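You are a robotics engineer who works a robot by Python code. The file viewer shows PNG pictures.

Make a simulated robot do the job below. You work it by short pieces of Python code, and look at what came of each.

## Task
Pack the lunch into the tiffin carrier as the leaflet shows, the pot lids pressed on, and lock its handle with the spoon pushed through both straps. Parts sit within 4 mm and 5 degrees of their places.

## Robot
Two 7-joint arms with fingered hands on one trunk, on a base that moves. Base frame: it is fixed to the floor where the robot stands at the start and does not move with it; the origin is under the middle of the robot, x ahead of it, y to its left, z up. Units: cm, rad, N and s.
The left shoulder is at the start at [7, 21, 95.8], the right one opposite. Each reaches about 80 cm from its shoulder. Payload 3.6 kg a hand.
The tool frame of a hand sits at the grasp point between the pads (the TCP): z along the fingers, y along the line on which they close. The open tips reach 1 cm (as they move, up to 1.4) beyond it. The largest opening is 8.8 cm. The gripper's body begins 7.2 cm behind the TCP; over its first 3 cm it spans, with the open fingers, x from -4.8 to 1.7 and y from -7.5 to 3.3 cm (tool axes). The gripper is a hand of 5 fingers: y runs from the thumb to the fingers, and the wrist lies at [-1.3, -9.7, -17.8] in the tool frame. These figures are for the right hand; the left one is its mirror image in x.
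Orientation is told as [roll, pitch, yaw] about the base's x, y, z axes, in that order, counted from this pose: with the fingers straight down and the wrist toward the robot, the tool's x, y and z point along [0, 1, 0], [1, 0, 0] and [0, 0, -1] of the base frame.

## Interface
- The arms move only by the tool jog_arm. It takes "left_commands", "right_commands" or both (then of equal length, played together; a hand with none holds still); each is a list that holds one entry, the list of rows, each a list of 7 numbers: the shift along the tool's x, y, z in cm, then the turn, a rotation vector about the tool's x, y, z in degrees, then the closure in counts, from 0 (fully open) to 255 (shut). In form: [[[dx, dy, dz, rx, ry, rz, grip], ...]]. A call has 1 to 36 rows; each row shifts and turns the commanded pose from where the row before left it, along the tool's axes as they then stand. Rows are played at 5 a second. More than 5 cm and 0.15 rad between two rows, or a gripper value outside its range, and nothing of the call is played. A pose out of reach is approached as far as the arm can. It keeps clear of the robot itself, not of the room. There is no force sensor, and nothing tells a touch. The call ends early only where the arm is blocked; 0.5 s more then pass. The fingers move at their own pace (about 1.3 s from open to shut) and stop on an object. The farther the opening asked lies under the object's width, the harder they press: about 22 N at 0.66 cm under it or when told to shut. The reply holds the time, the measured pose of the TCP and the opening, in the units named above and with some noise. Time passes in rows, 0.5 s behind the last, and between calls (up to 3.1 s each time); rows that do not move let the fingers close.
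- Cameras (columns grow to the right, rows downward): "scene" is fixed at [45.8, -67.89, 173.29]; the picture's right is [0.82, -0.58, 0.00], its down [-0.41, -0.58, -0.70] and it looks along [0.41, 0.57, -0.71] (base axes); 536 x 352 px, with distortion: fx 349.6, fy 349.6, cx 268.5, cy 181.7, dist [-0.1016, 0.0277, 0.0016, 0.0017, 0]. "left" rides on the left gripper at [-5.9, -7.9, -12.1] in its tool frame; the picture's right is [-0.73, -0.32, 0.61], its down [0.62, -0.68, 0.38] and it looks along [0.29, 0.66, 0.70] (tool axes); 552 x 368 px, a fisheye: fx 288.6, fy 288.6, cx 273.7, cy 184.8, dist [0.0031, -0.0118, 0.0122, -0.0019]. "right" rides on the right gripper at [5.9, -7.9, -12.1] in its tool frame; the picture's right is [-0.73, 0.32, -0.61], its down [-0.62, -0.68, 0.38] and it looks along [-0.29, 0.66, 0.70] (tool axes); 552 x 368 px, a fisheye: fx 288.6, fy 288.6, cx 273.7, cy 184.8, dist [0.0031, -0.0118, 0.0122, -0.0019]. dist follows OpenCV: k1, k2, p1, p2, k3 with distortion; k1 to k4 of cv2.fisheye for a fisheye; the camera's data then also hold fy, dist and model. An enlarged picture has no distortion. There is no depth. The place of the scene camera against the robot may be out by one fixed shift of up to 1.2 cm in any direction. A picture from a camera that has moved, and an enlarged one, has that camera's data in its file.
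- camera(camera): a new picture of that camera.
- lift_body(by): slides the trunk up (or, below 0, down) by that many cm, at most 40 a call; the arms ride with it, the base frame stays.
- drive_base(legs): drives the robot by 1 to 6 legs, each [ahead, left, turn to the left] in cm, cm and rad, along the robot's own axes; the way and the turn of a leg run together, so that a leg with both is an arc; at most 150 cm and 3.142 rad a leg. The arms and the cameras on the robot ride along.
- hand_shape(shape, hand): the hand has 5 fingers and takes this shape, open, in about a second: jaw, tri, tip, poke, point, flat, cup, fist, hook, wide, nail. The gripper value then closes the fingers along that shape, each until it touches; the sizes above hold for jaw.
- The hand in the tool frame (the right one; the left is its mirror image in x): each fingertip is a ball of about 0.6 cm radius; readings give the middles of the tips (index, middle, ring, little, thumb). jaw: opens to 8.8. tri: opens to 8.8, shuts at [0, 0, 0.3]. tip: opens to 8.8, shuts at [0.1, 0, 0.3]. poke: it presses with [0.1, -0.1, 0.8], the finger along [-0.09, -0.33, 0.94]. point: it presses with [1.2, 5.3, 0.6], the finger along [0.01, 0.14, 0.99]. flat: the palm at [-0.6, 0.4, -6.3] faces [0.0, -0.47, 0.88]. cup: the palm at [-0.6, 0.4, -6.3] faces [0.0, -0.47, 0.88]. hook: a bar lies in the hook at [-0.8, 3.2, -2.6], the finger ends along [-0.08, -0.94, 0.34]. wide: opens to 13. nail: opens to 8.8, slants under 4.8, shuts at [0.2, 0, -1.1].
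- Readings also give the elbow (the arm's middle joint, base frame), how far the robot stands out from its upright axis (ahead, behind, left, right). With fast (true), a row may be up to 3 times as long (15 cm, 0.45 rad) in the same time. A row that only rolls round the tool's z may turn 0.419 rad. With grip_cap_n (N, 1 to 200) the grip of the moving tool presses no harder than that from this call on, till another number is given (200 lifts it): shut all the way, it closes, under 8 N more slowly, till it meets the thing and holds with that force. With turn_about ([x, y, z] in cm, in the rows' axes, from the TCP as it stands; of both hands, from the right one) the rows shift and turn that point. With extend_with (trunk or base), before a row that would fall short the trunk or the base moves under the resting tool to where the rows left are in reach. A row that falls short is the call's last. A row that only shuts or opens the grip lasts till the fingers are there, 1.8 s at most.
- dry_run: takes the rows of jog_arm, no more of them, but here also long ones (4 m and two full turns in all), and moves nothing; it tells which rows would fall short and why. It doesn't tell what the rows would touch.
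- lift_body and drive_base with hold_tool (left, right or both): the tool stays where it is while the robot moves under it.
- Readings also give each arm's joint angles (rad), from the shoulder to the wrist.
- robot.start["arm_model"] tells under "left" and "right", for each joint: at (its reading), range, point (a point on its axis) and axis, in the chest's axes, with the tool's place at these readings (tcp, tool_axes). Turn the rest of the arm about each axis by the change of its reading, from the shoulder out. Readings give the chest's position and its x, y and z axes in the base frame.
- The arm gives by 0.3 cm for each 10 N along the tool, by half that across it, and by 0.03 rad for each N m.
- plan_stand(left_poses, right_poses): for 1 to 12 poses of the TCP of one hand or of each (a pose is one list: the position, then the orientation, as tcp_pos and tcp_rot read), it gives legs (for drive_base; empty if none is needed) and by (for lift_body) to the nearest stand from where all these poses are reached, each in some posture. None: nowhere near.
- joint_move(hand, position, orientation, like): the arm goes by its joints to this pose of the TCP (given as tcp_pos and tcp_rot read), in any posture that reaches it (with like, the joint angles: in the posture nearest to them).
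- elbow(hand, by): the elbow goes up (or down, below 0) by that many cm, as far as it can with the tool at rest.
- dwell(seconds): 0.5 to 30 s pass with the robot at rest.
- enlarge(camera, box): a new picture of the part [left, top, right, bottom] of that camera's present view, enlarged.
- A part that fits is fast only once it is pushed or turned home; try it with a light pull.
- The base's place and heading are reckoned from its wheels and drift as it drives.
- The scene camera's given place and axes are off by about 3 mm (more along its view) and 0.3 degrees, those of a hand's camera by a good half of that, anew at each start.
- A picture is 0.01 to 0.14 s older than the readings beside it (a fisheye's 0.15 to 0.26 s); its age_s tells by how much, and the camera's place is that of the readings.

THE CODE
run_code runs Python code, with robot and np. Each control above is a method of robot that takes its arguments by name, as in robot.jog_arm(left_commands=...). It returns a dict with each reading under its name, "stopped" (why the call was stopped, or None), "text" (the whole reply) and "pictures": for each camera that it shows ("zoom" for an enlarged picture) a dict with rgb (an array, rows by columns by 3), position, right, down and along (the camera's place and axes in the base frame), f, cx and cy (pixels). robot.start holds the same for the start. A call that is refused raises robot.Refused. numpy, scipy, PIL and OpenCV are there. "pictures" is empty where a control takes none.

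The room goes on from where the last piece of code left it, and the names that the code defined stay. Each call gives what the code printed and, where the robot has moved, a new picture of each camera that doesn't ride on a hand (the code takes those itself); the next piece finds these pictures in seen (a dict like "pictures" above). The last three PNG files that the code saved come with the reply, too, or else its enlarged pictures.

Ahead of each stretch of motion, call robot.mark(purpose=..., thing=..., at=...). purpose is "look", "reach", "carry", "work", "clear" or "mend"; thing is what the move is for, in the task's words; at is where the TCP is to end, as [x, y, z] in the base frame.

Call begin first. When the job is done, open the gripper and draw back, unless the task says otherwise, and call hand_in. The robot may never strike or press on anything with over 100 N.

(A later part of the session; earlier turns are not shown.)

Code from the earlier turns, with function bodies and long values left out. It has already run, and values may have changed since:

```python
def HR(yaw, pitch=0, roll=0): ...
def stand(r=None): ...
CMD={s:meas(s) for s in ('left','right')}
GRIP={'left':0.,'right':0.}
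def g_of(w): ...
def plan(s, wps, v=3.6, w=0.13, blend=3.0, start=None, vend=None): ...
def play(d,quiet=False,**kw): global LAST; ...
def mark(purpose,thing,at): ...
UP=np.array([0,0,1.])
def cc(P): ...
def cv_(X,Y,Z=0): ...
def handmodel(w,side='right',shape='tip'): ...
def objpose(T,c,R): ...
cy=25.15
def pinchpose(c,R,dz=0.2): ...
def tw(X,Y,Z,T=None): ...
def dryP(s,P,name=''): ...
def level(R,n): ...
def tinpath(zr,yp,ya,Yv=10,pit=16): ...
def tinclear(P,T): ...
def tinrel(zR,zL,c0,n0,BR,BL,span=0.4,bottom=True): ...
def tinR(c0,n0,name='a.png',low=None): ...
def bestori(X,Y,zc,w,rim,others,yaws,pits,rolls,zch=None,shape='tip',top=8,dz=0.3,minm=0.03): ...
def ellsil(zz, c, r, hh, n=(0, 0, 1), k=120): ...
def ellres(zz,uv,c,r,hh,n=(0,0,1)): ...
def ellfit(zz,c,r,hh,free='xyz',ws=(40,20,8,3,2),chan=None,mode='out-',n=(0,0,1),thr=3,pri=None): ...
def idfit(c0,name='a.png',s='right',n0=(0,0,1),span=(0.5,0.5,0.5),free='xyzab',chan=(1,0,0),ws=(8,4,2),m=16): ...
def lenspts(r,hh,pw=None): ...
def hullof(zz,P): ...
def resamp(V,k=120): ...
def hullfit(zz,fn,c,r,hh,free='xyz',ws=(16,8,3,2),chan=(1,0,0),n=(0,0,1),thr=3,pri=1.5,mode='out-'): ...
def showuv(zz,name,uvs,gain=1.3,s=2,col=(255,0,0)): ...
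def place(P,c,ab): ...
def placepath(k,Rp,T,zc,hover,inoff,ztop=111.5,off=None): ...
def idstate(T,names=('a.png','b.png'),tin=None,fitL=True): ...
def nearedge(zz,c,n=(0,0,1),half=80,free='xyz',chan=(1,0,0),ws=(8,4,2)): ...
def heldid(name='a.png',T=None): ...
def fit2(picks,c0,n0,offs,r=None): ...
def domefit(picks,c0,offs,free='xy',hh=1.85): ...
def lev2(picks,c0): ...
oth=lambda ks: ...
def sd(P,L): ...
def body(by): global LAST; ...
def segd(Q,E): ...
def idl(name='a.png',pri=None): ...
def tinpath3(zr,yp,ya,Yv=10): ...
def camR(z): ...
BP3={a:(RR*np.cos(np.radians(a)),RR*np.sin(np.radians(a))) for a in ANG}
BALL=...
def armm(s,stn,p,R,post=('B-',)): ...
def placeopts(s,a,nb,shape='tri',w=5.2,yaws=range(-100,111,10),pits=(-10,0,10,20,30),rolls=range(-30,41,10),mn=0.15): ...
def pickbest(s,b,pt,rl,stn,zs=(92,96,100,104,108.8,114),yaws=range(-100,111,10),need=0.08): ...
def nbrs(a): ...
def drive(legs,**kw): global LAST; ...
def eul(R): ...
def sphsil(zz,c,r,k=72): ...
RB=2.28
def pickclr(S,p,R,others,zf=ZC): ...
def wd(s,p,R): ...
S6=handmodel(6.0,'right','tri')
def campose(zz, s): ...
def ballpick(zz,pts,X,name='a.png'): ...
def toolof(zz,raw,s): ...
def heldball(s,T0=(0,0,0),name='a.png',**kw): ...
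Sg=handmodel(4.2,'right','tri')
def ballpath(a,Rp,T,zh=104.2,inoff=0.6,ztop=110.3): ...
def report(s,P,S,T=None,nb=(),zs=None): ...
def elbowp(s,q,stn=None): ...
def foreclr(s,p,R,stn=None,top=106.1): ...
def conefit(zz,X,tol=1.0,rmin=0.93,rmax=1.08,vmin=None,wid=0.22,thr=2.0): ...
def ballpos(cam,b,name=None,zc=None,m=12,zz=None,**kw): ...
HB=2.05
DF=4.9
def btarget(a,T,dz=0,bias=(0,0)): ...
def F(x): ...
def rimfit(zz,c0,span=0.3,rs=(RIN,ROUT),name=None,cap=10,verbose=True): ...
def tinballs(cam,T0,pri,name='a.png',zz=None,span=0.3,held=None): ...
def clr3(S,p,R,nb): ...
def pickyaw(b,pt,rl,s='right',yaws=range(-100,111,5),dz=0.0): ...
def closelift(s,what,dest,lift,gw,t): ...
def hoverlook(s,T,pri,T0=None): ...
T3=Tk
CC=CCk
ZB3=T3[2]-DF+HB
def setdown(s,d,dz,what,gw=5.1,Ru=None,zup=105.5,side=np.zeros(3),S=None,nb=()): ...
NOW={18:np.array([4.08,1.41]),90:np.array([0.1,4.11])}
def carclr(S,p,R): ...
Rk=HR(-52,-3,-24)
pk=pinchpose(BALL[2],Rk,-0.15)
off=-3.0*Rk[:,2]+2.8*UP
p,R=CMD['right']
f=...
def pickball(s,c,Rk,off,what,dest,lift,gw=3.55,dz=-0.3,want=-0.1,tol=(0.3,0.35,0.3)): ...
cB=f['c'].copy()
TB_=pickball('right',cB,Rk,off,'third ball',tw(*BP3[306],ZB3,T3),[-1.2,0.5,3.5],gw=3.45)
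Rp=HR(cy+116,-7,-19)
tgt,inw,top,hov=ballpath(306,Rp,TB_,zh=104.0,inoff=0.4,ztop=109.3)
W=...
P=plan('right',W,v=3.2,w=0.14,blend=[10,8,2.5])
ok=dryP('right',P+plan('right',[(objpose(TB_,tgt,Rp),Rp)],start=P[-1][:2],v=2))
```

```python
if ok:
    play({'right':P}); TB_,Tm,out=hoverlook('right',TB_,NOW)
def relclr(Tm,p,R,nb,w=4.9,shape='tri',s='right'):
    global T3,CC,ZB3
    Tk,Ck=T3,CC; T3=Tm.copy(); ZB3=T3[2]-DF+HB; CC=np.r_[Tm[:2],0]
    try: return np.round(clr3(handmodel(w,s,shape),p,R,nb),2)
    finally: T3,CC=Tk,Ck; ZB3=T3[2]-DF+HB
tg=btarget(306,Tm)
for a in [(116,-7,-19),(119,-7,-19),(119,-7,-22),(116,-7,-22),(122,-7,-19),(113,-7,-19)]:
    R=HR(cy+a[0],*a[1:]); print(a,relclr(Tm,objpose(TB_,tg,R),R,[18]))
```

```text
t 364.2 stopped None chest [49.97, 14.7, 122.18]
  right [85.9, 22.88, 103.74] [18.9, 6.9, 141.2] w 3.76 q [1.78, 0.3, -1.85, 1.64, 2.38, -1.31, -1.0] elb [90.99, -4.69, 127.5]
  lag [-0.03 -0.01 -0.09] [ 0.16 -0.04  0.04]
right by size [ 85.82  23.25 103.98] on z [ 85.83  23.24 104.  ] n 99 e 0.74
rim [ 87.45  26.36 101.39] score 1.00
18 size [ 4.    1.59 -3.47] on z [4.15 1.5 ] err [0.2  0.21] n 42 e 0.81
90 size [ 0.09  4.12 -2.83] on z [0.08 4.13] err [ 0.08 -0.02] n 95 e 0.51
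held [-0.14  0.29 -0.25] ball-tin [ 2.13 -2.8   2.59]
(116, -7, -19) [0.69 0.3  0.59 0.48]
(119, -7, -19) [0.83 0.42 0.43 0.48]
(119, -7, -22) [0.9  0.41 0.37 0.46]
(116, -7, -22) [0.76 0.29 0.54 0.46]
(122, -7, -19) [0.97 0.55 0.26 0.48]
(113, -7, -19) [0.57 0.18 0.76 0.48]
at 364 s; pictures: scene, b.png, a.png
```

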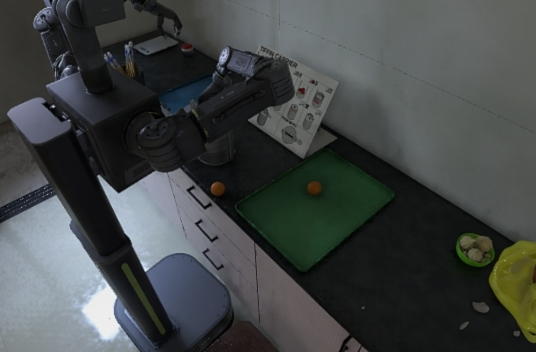

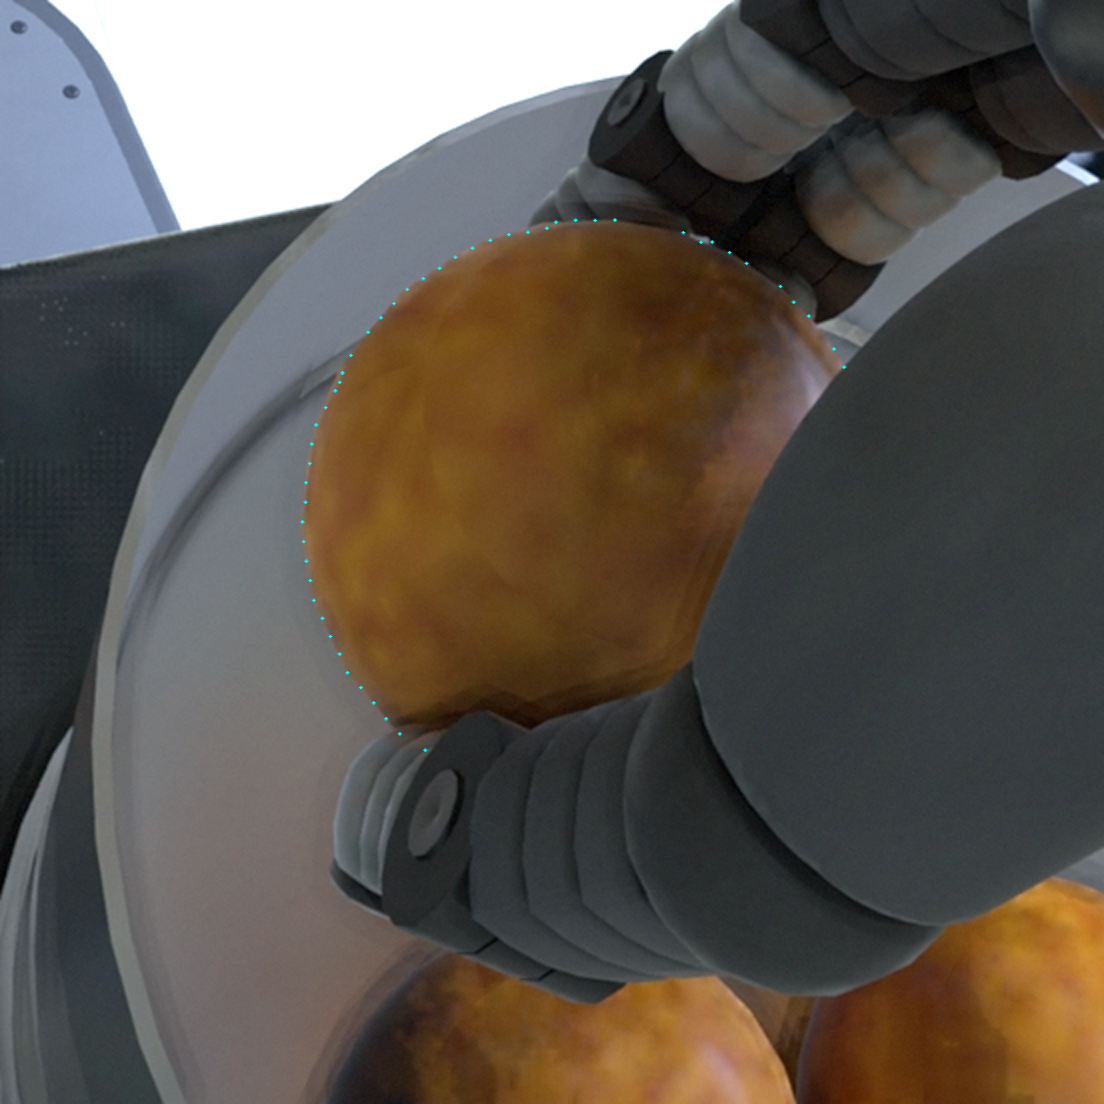

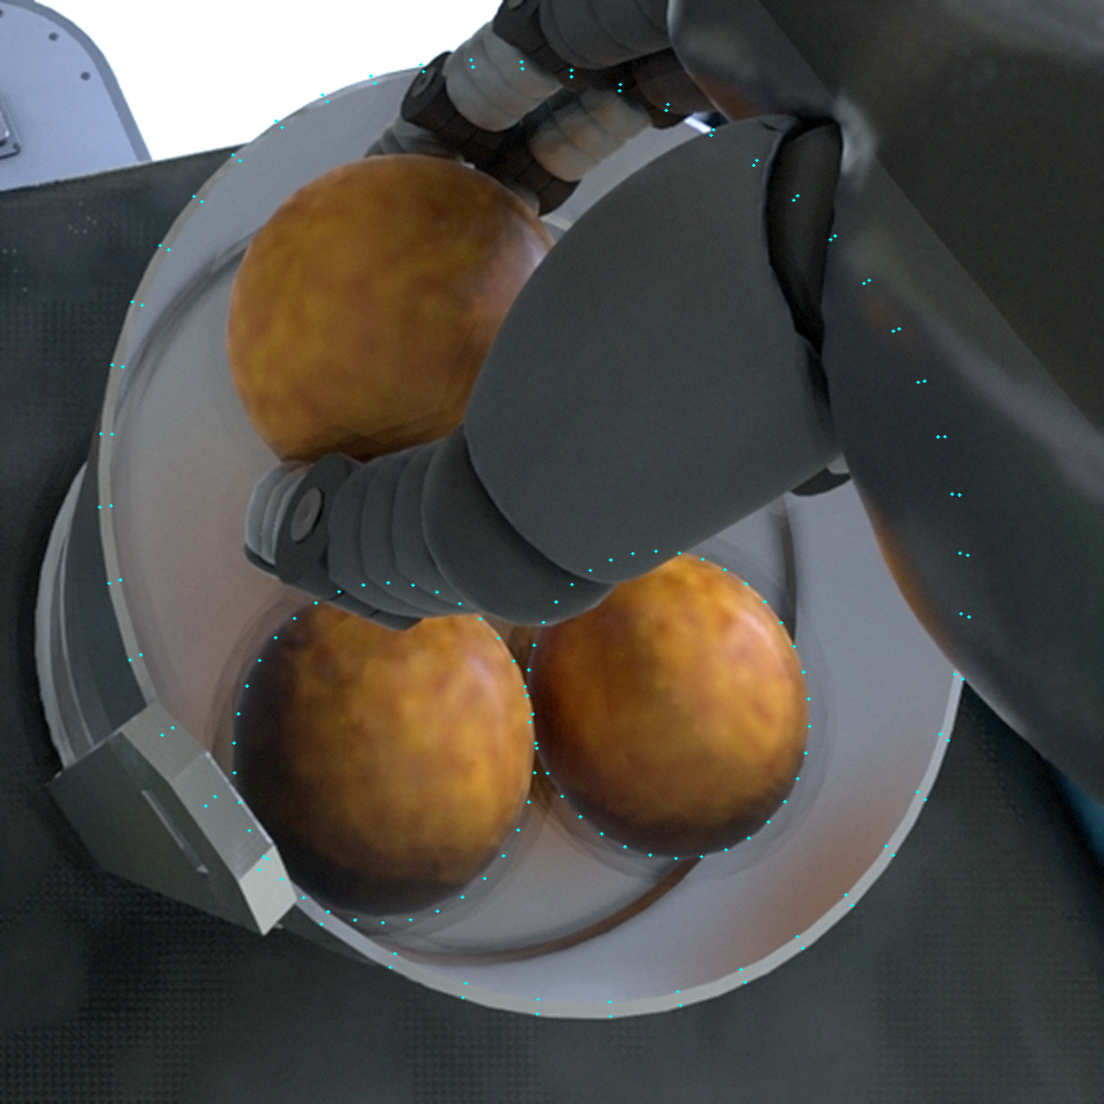

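```python
Rp=HR(cy+119,-7,-19)
P=plan('right',[(objpose(TB_,tg+2.6*UP+0.25*inw+cv_(-0.15,-0.1),Rp),Rp),(objpose(TB_,tg+0.3*UP,Rp),Rp,None,0.7)],v=1.5,blend=0.8)
if dryP('right',P):
    play({'right':P}); TB_,Tm,out=hoverlook('right',TB_,{90:NOW[90]},Tm)
```

```text
dry  every row is in reach
t 366.0 stopped None chest [49.96, 14.7, 122.18]
  right [85.54, 22.26, 98.91] [18.9, 7.1, 144.2] w 3.84 q [1.68, 0.28, -1.89, 1.64, 2.29, -1.27, -1.05] elb [91.54, -4.34, 124.35]
  lag [-0.04 -0.11  0.22] [ 0.06 -0.17  0.08]
right by size [85.23 22.91 98.47] on z [85.35 22.78 98.84] n 50 e 0.62
rim [ 87.47  26.42 101.2 ] score 0.89
90 size [ 0.07  4.13 -2.88] on z [0.09 4.11] err [ 0.09 -0.04] n 76 e 0.61
held [-0.27  0.62  0.06] ball-tin [ 2.22 -3.52 -2.73]
at 366 s; pictures: scene, b.png, a.png
```

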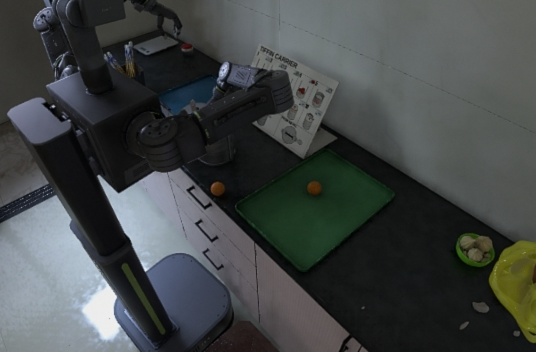

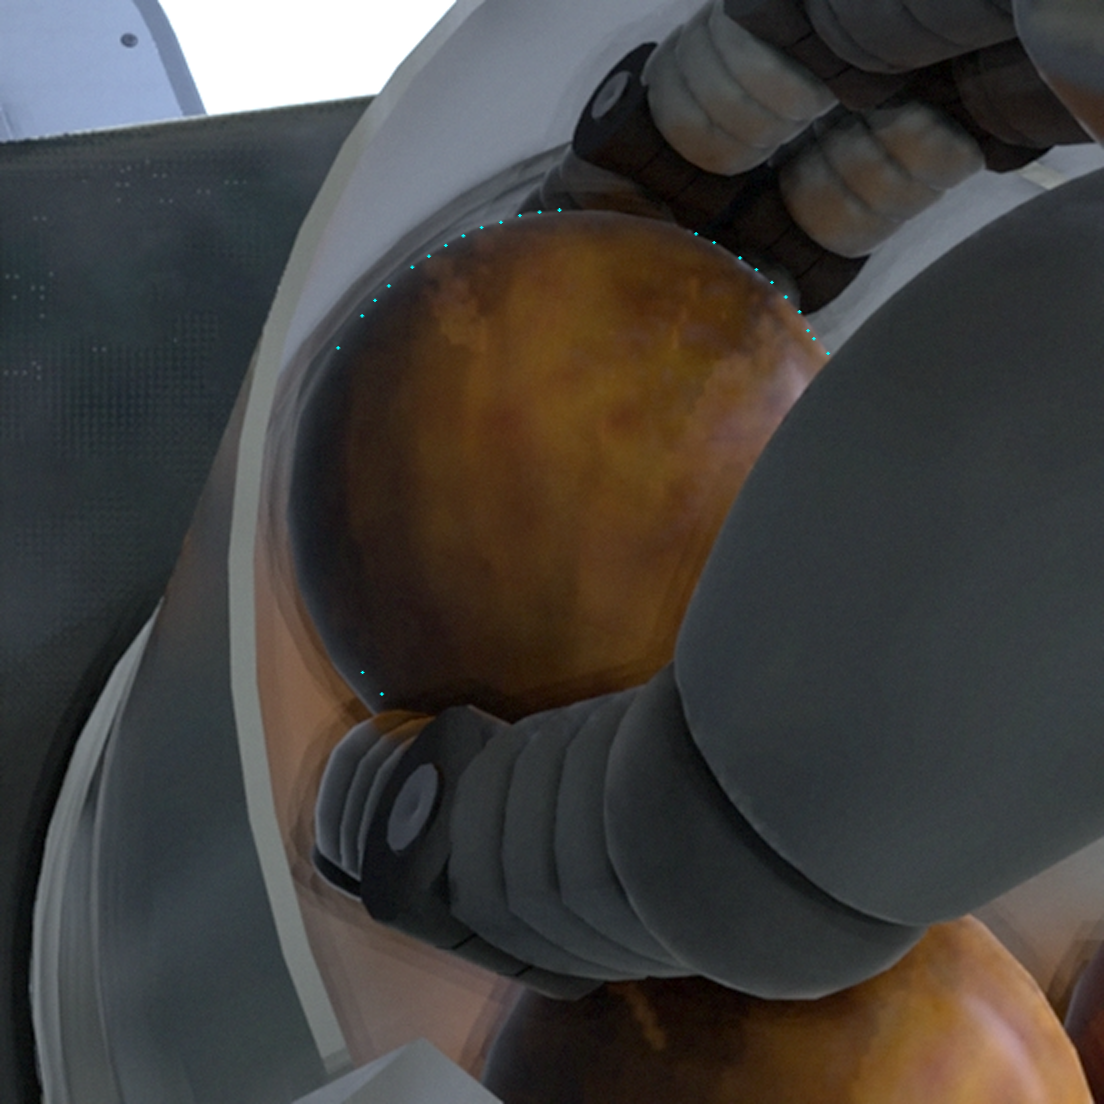

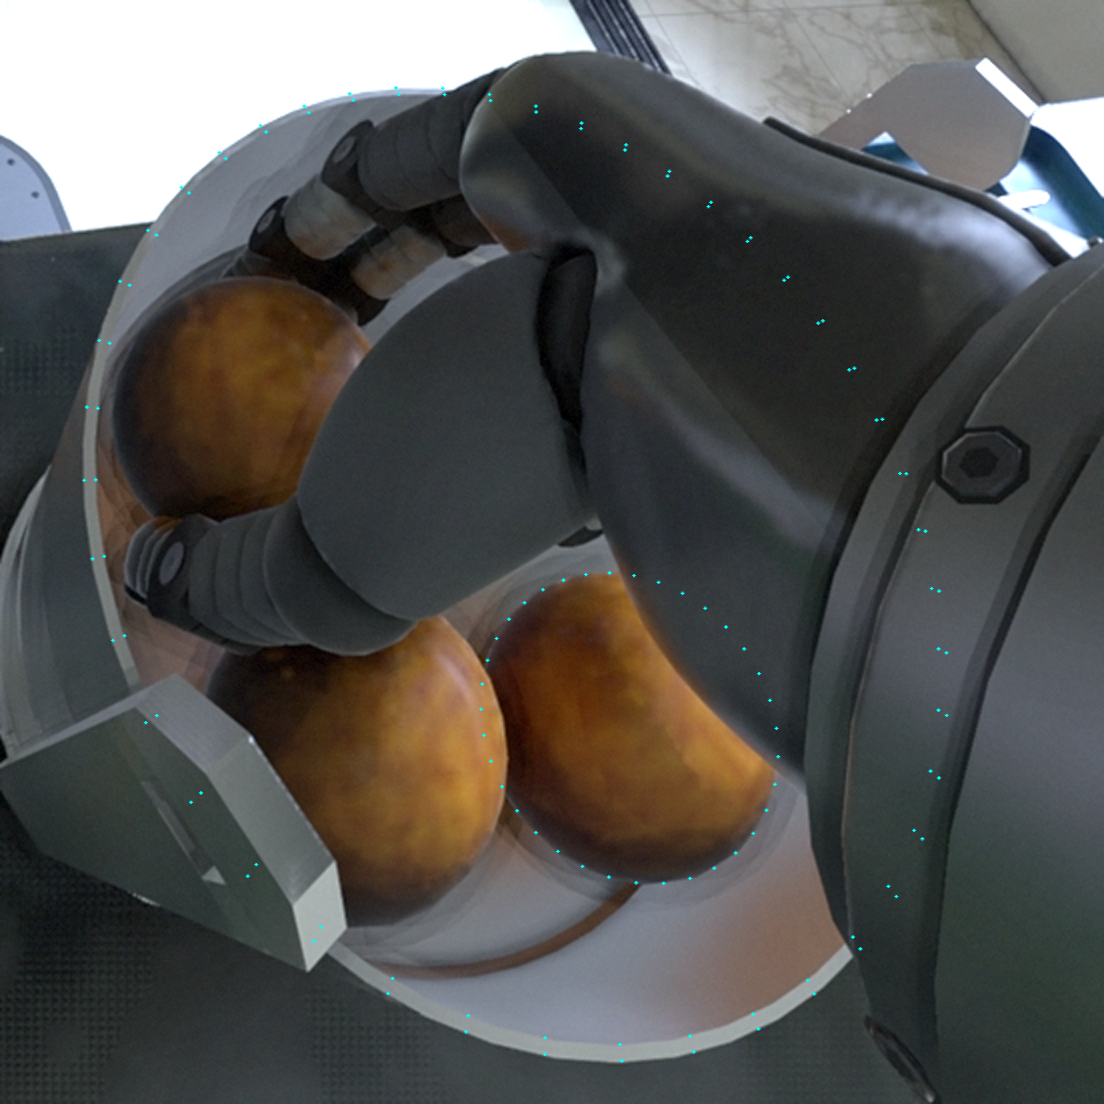

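```python
TB_=(np.array([-0.14,0.29,-0.25]),UP); p,R=CMD['right']; e=btarget(306,Tm)-(p+R@TB_[0]); print(cc(p+R@TB_[0])-cc(Tm),e)
setdown('right',np.r_[e[:2],0],-e[2],'third ball',gw=5.0,side=0.4*inw+cv_(-0.3,-0.2),Ru=HR(cy+116,-7,-14),zup=106.5)
Tm,out=tinballs('right',T3,{18:NOW[18],90:NOW[90],306:BP3[306]},span=0.4)
```

```text
[ 2.49 -3.4  -2.36] [ 0.02  0.06 -0.49]
open 4.96
dry  every row is in reach
t 370.2 stopped None chest [49.88, 14.67, 121.92]
  right [85.35, 22.83, 106.56] [13.8, 7.2, 141.1] w 4.96 q [1.83, 0.35, -1.8, 1.73, 2.36, -1.27, -0.97] elb [90.9, -6.44, 128.72]
  lag [-0.13 -0.14  0.06] [ 0.05 -0.25 -0.06]
rim [ 87.56  26.43 101.39] score 1.23
18 size [ 3.98  1.58 -3.42] on z [4.11 1.47] err [0.17 0.19] n 42 e 0.90
90 size [ 0.06  4.15 -2.89] on z [0.07 4.14] err [ 0.07 -0.01] n 92 e 0.53
306 size [ 2.43 -3.3  -3.16] on z [ 2.53 -3.3 ] err [0.09 0.06] n 82 e 0.70
at 370 s; pictures: scene, a.png
```

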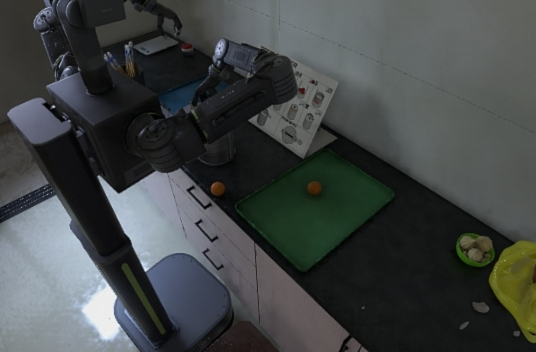

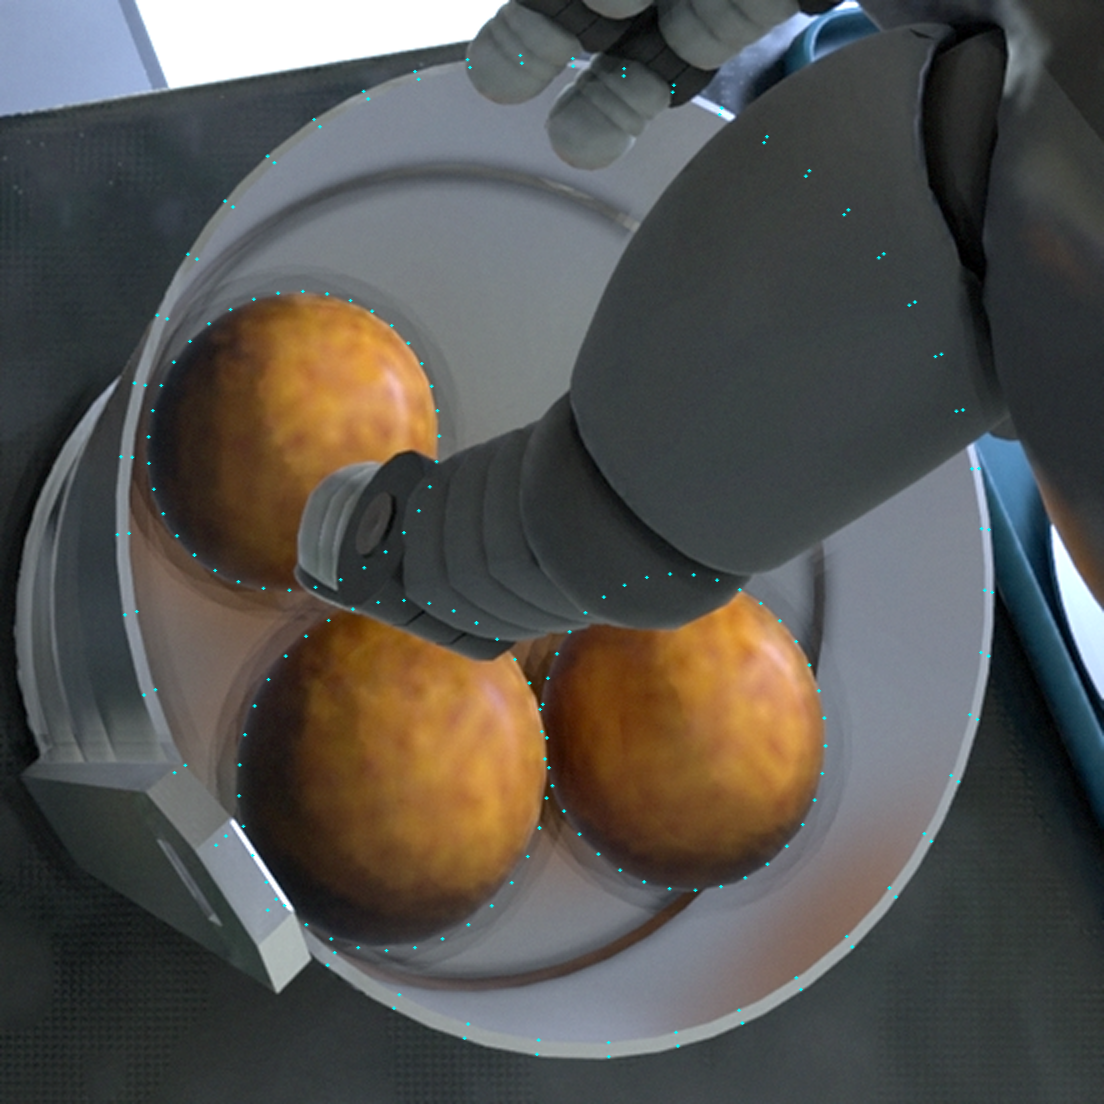

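```python
NOW={18:np.array([4.08,1.42]),90:np.array([0.08,4.13]),306:np.array([2.5,-3.3])}; st=stand()
L=placeopts('right',234,[306],'tri',4.9,range(34,56,4),(-8,-5,-2),range(-24,-7,4),mn=0.3); L.sort(key=lambda x:-x[0])
for m,yw,pt,rl,p,R in L[:6]: print('%.2f(%+d,%d,%d)'%(m,yw,pt,rl),'%.2f'%armm('right',st,p,R),np.round(clr3(handmodel(4.9,'right','tri'),p,R,[306]),2))
for yw in (60,75,90,105,120):
    R=HR(yw,-5,-16); print(yw,'d %.1f'%wd('right',BALL[0],R),'car %.1f'%carclr(S6,BALL[0],R),[round(float(armm('right',st,BALL[0]+dz*UP,R)),2) for dz in (0,6,12,20)],['%.1f'%wd('right',BALL[0]+dz*UP,R) for dz in (6,12,20)])
print(foreclr('right',BALL[0],HR(90,-5,-16)))
```

```text
0.67(+42,-8,-12) 0.39 [1.32 0.7  0.75 0.67]
0.63(+42,-8,-8) 0.37 [1.19 0.63 0.79 0.72]
0.62(+42,-8,-16) 0.41 [1.46 0.72 0.68 0.62]
0.61(+42,-5,-16) 0.38 [1.54 0.68 0.61 0.77]
0.59(+42,-5,-12) 0.35 [1.4  0.59 0.7  0.82]
0.57(+38,-8,-16) 0.38 [1.67 0.57 0.88 0.62]
60 d 25.2 car 9.1 [0.04, 0.0, 0.0, 0.0] ['21.5', '19.0', '18.5']
75 d 27.2 car 9.0 [0.11, 0.0, 0.0, 0.0] ['23.8', '21.6', '21.1']
90 d 29.1 car 8.5 [0.19, 0.07, 0.0, 0.0] ['26.0', '24.0', '23.6']
105 d 31.0 car 7.5 [0.26, 0.15, 0.08, 0.07] ['28.1', '26.2', '25.8']
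120 d 32.6 car 7.0 [0.32, 0.22, 0.15, 0.14] ['29.9', '28.1', '27.8']
['59B+ m0.10 f20.3 z102', '59B- m0.10 f20.3 z102', '75B+ m0.12 f20.3 z107', '75B- m0.19 f20.3 z107', '90B+ m0.05 f20.3 z112', '90B- m0.19 f20.3 z112', '105B- m0.19 f20.3 z118', '119B- m0.07 f20.3 z123']
at 370 s; pictures: none, as the robot has not moved
```

```python
Rk=HR(112,-6,-15); pk=pinchpose(BALL[0],Rk,-0.15); off=-2.5*Rk[:,2]+3.2*UP
W=[(np.r_[pk[:2]+[2.5,3],106.5],HR(122,-6,-15),g_of(5.8)),(pk+off,Rk)]
P=plan('right',W,blend=4); report('right',P,handmodel(5.8,'right','tri'),nb=[18,90,306]); print([round(float(carclr(S6,q[0],q[1])),1) for q in P])
if dryP('right',P+plan('right',[(pk,Rk)],start=P[-1][:2],v=2)):
    mark('reach','fourth ball',pk)
    play({'right':P})
    f=ballpos('right',BALL[0],'a.png',m=25); print('in tool',Rk.T@(f['c']-CMD['right'][0]),'want',Rk.T@(BALL[0]-CMD['right'][0]))
```

```text
[  2.9  -4.1 106.5] strap 1.5 wall 3.9 nb 4.9 ball 3.0 d 43 [0.28]
[  4.4  -5.8 106.5] strap 2.9 wall 3.5 nb 5.0 ball 3.2 d 40 [0.29]
[  6.6  -8.2 106.5] strap 3.8 wall 4.0 nb 6.0 ball 4.9 d 37 [0.31]
[  8.8 -10.8 106.5] strap 5.3 wall 5.6 nb 7.3 ball 7.5 d 34 [0.33]
[ 10.8 -13.1 105. ] strap 7.0 wall 6.2 nb 8.1 ball 10.2 d 31 [0.26]
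[ 11.5 -14.2 101.9] strap 7.0 wall 5.9 nb 7.5 ball 11.4 d 30 [0.21]
[ 11.8 -14.9  98.5] strap 7.6 wall 5.5 nb 7.0 ball 12.2 d 29 [0.19]
[ 12.1 -15.6  95.4] strap 8.3 wall 6.0 nb 6.8 ball 12.9 d 29 [0.19]
[ 12.3 -16.   93.4] strap 8.7 wall 6.5 nb 7.2 ball 13.3 d 29 [0.19]
[ 12.4 -16.2  92.6] strap 8.9 wall 6.7 nb 7.5 ball 13.5 d 29 [0.19]
[1.4, 2.9, 3.8, 5.3, 6.2, 5.9, 5.4, 5.9, 6.4, 6.6]
dry  every row is in reach
t 372.8 stopped None chest [49.87, 14.65, 122.14]
  right [78.27, 8.21, 92.52] [14.9, 6.0, 112.1] w 5.71 q [1.7, 0.92, -2.19, 2.32, 1.82, -0.75, -0.56] elb [85.36, -22.85, 123.23]
  lag [ 0.11 -0.02 -0.04] [ 0.02 -0.1   0.08]
right by size [77.46  7.84 87.02] on z [77.47  7.81 87.1 ] n 127 e 0.57
in tool [-0.67  0.48  5.54] want [-0.82  0.33  5.42]
at 373 s; pictures: scene, a.png
```

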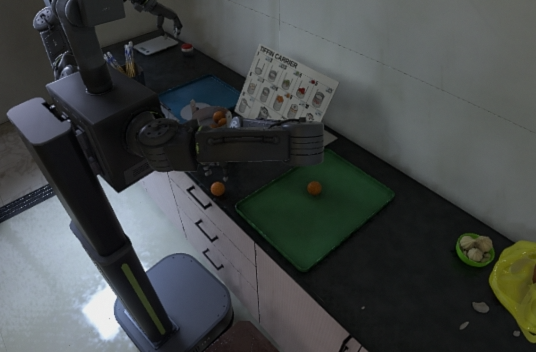

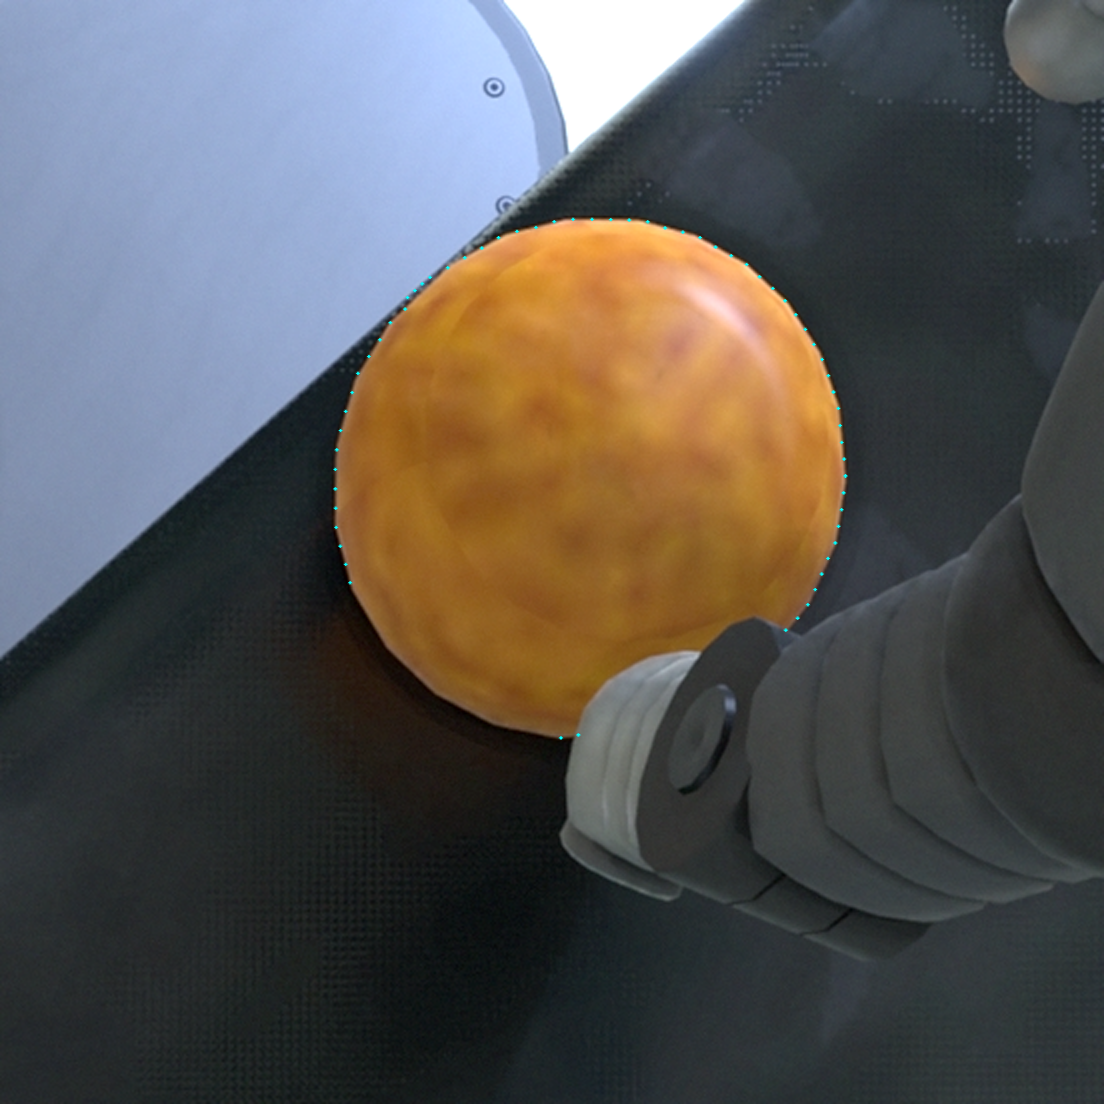

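```python
cB=f['c'].copy()
TB_=pickball('right',cB,Rk,off,'fourth ball',tw(*BP3[234],ZB3,T3),[0.6,0.4,3.5],gw=3.45)
```

```text
dry  every row is in reach
t 374.5 stopped None chest [49.91, 14.65, 121.51]
  right [77.23, 7.61, 86.83] [15.0, 6.0, 112.1] w 5.71 q [1.56, 0.91, -2.22, 2.26, 1.68, -0.68, -0.56] elb [85.78, -22.82, 119.65]
  lag [-0.17 -0.17  0.1 ] [-0.02  0.    0.07]
right by size [77.71  8.04 86.77] on z [77.7   7.91 87.02] n 85 e 0.53
in tool [-0.35  0.12 -0.15]
not centred
at 375 s; pictures: scene, a.png
```

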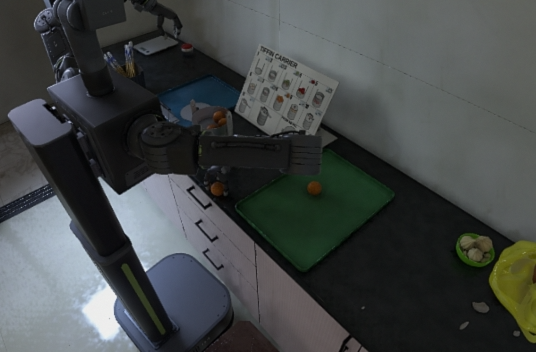

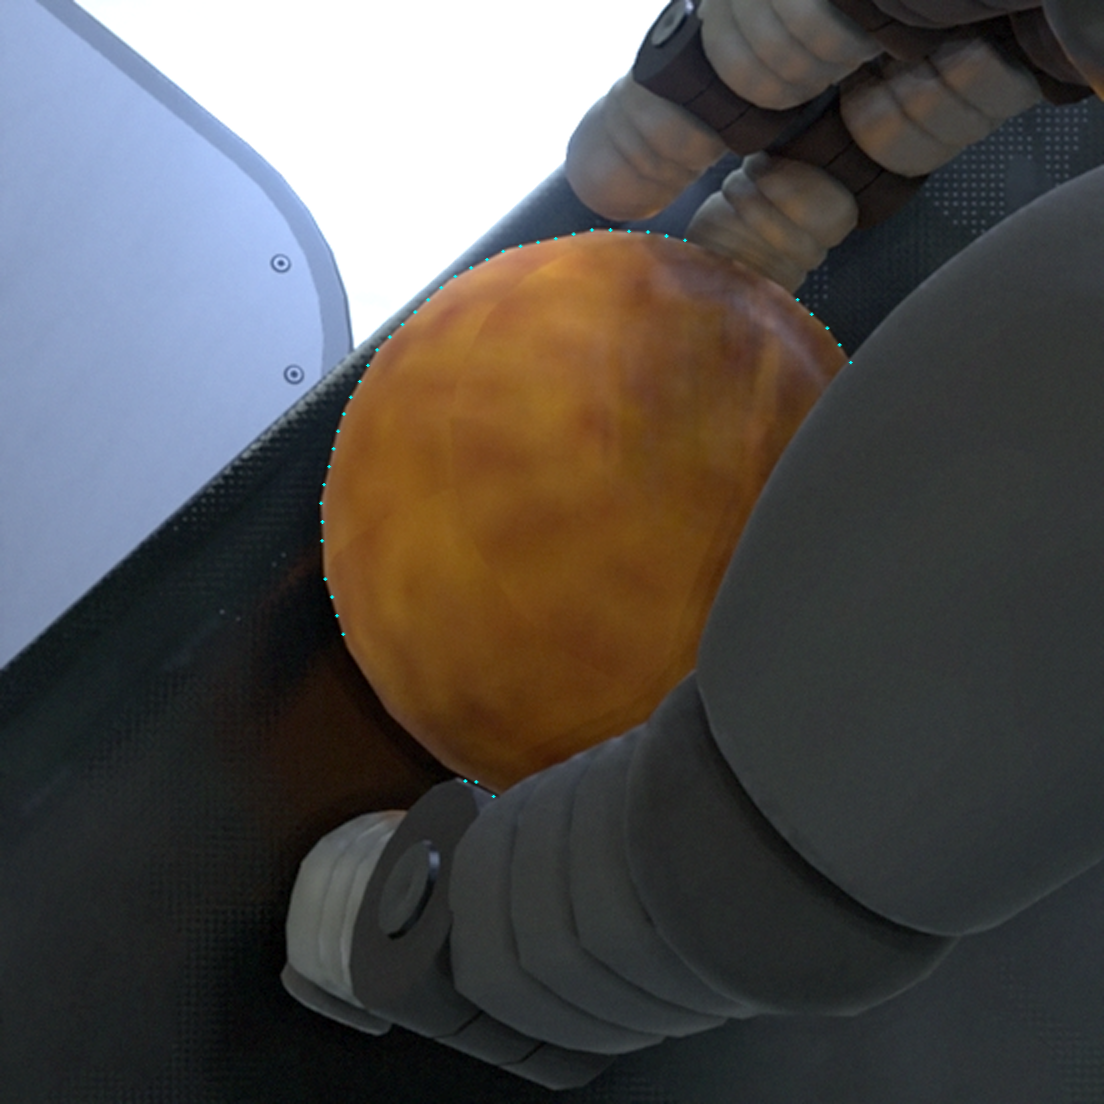

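```python
p,R=CMD['right']; q=p+R@[-0.4,0,0]
play({'right':[(q,R,GRIP['right'])]},quiet=True)
f=ballpos('right',q+R@[0,0.12,-0.15],None,m=25); t=R.T@(f['c']-q); print(t)
if abs(t[0])<0.25: TB_=closelift('right','fourth ball',tw(*BP3[234],ZB3,T3),[0.6,0.4,3.5],3.45,t)
```

```text
right by size [77.68  8.04 86.9 ] on z [77.68  8.12 86.76] n 73 e 0.63
[ 0.1   0.12 -0.27]
closed 3.72
t 378.5 stopped None chest [49.86, 14.64, 122.13]
  right [78.3, 8.26, 90.24] [15.0, 6.1, 112.2] w 3.71 q [1.58, 0.93, -2.13, 2.28, 1.74, -0.76, -0.55] elb [85.15, -23.17, 120.62]
  lag [-0.06 -0.06  0.11] [-0.07 -0.02  0.24]
[[0.74, 2.49, 0.41], [-0.73, 2.55, 0.32], [-2.13, -0.48, -5.22], [-3.07, -0.61, -5.6], [-0.02, -2.48, 0.2]]
right by size [78.19  8.57 90.54] on z [78.19  8.64 90.4 ] n 83 e 0.49
held [ 0.17  0.25 -0.41]
at 378 s; pictures: scene, b.png
```

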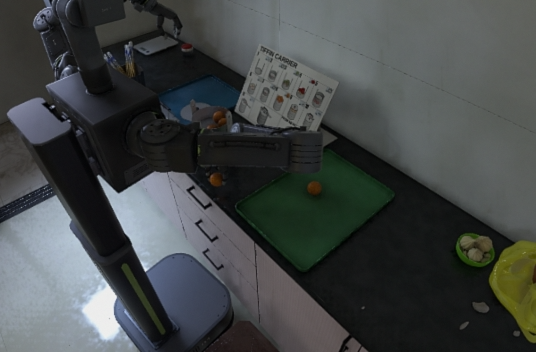

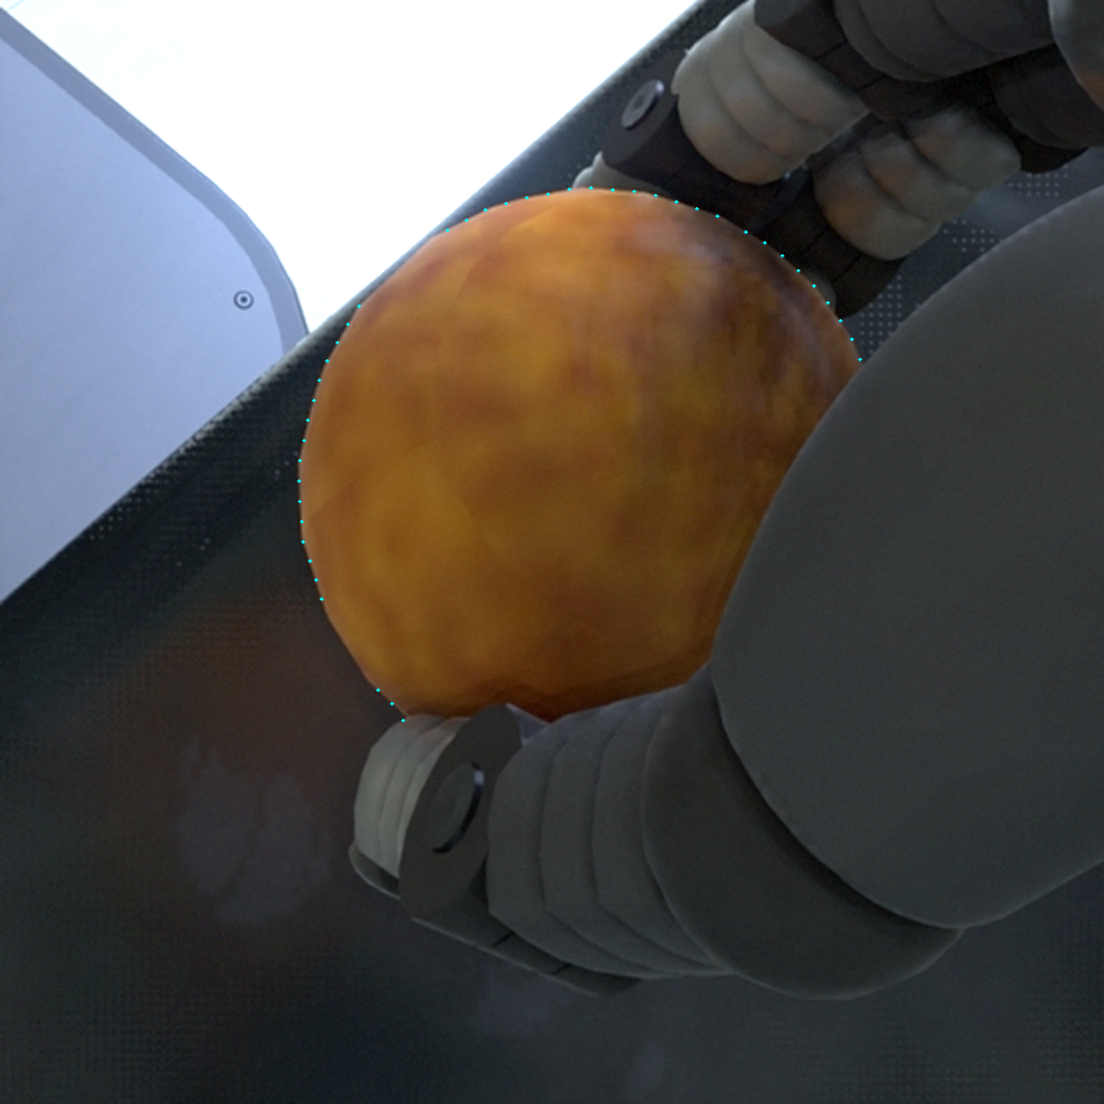

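```python
Rp=HR(cy+43,-6,-15); tgt,inw,top,hov=ballpath(234,Rp,TB_,zh=104.0,inoff=0.35,ztop=107)
W=[(np.array([79.3,11,106.]),HR(108,-6,-15)),(top,Rp),(hov,Rp,None,2)]
P=plan('right',W,v=3.0,w=0.13,blend=[4,2]); print(len(P)); report('right',P,Sg,TB_,[18,90,306])
print([round(float(np.hypot(np.hypot(*cc(q[0])[:2])-7,max(q[0][2]-T3[2],0))-RB),1) for q in P])
if dryP('right',P+plan('right',[(objpose(TB_,tgt,Rp),Rp)],start=P[-1][:2],v=2)):
    play({'right':P}); TB_,Tm,out=hoverlook('right',TB_,{90:NOW[90],306:NOW[306]})
```

```text
14
[ 12.3 -15.8  91.1] strap 8.5 wall 6.3 nb 7.4 ball 13.1 d 30 [0.23]
[ 12.  -15.5  93.3] strap 8.2 wall 6.0 nb 6.7 ball 12.8 d 30 [0.2]
[ 11.7 -15.2  96. ] strap 7.7 wall 5.5 nb 6.5 ball 12.3 d 29 [0.18]
[ 11.3 -14.8  98.8] strap 7.3 wall 5.4 nb 7.0 ball 11.9 d 28 [0.16]
[ 11.  -14.5 101.6] strap 6.9 wall 5.9 nb 7.5 ball 11.5 d 28 [0.15]
[ 10.3 -13.9 104.2] strap 6.8 wall 6.2 nb 8.1 ball 10.8 d 28 [0.16]
[  8.7 -12.5 105.9] strap 6.0 wall 5.9 nb 7.8 ball 9.1 d 29 [0.18]
[  6.6 -10.6 106.2] strap 4.4 wall 4.3 nb 6.3 ball 7.3 d 30 [0.21]
[  4.5  -8.8 106.3] strap 3.4 wall 3.4 nb 5.0 ball 5.9 d 31 [0.24]
[  2.4  -6.9 106.4] strap 3.3 wall 3.9 nb 4.6 ball 5.5 d 31 [0.28]
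[  0.3  -5.1 106.5] strap 4.4 wall 4.3 nb 5.2 ball 6.0 d 33 [0.32]
[ -1.7  -3.4 106.2] strap 2.6 wall 4.4 nb 5.4 ball 3.4 d 34 [0.36]
[ -2.   -3.1 104.4] strap 2.1 wall 2.8 nb 3.8 ball 3.0 d 34 [0.37]
[ -2.   -3.1 103.6] strap 2.0 wall 2.1 nb 3.1 ball 3.0 d 34 [0.37]
[10.8, 10.4, 9.9, 9.4, 8.9, 8.4, 7.0, 4.9, 3.3, 2.6, 3.0, 3.4, 2.1, 1.6]
dry  every row is in reach
t 381.9 stopped None chest [49.8, 14.77, 121.81]
  right [83.62, 26.67, 103.59] [15.0, 6.1, 68.3] w 3.75 q [2.07, 0.4, -2.08, 2.16, 1.58, -0.52, 0.86] elb [88.05, -8.86, 134.59]
  lag [-0.2  -0.17  0.  ] [-0.12  0.06  0.15]
right by size [ 83.87  27.17 104.04] on z [ 83.88  27.19 104.  ] n 90 e 0.59
rim [ 87.88  26.41 101.22] score 1.28
90 size [-0.07  2.82 -1.09] on z [-0.14  4.09] err [-0.14 -0.06] n 18 e 0.43
306 size [ 2.48 -3.48 -2.41] on z [ 2.52 -3.33] err [0.09 0.03] n 33 e 0.58
held [ 0.2   0.27 -0.45] ball-tin [-2.39 -3.32  2.82]
at 382 s; pictures: scene, b.png, a.png
```

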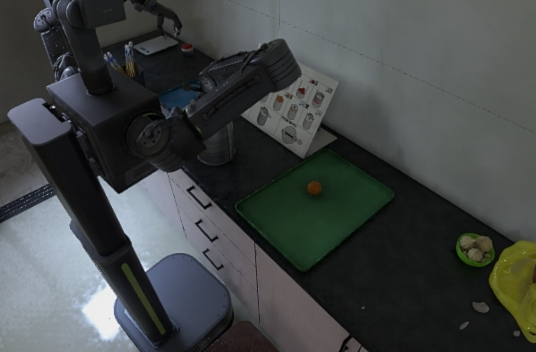

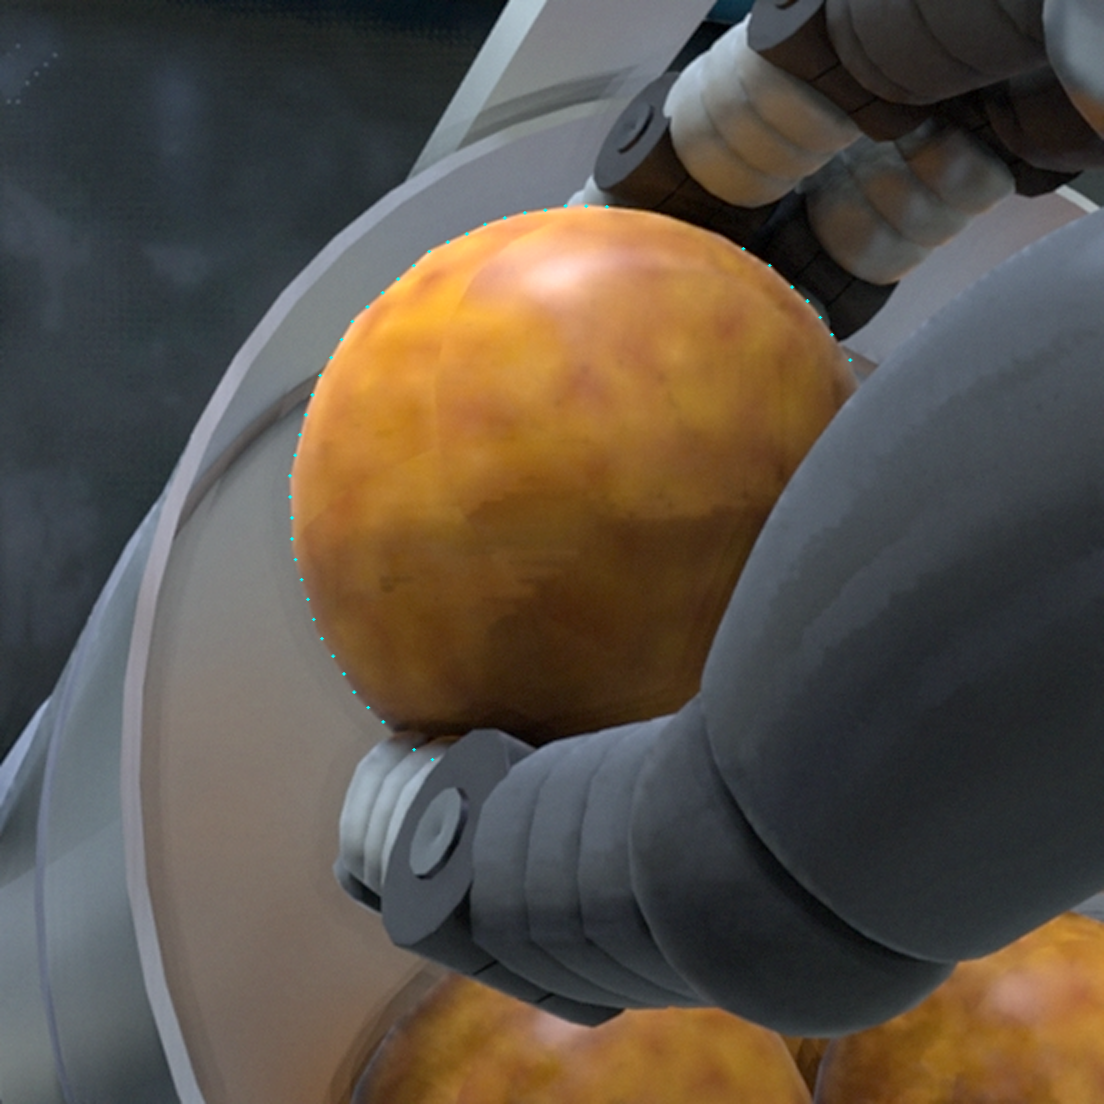

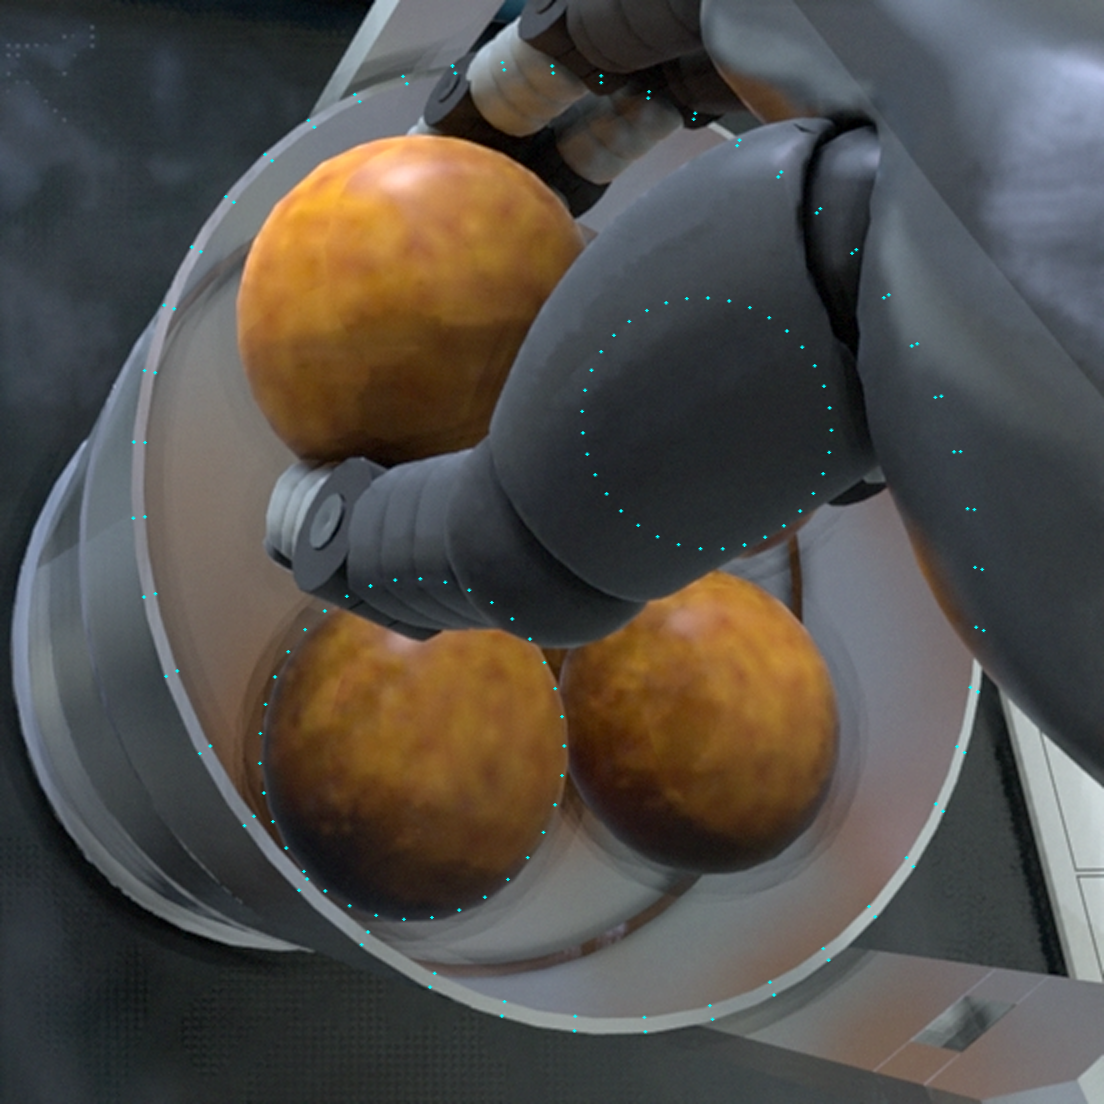

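```python
bias=(0.12,-0.09); tg=btarget(234,Tm,bias=bias); print(relclr(Tm,objpose(TB_,tg,Rp),Rp,[306]))
P=plan('right',[(objpose(TB_,tg+2.6*UP+0.25*inw+cv_(-0.2,0),Rp),Rp),(objpose(TB_,tg+0.35*UP,Rp),Rp,None,0.7)],v=1.5,blend=0.8)
if dryP('right',P):
    play({'right':P}); T_,Tm,out=hoverlook('right',TB_,{18:NOW[18]},Tm)
    p,R=CMD['right']; print('by prior',cc(p+R@TB_[0])-cc(Tm))
```

```text
[1.85 0.17 0.35 0.28]
dry  every row is in reach
t 383.7 stopped None chest [49.66, 14.74, 121.92]
  right [83.59, 26.72, 98.38] [14.9, 6.1, 68.3] w 3.71 q [1.95, 0.37, -2.15, 2.14, 1.31, -0.47, 1.02] elb [90.03, -7.57, 131.5]
  lag [-0.14  0.    0.11] [-0.16 -0.05  0.16]
right by size [83.72 26.88 98.89] on z [83.78 26.94 98.72] n 47 e 0.73
rim [ 87.75  26.39 101.08] score 1.10
18 size [ 4.12  1.39 -2.83] on z [4.13 1.41] err [0.18 0.13] n 46 e 0.86
held [ 0.23  0.08 -0.59] ball-tin [-2.16 -3.44 -2.2 ]
by prior [-2.29 -3.32 -2.36]
at 384 s; pictures: scene, b.png, a.png
```

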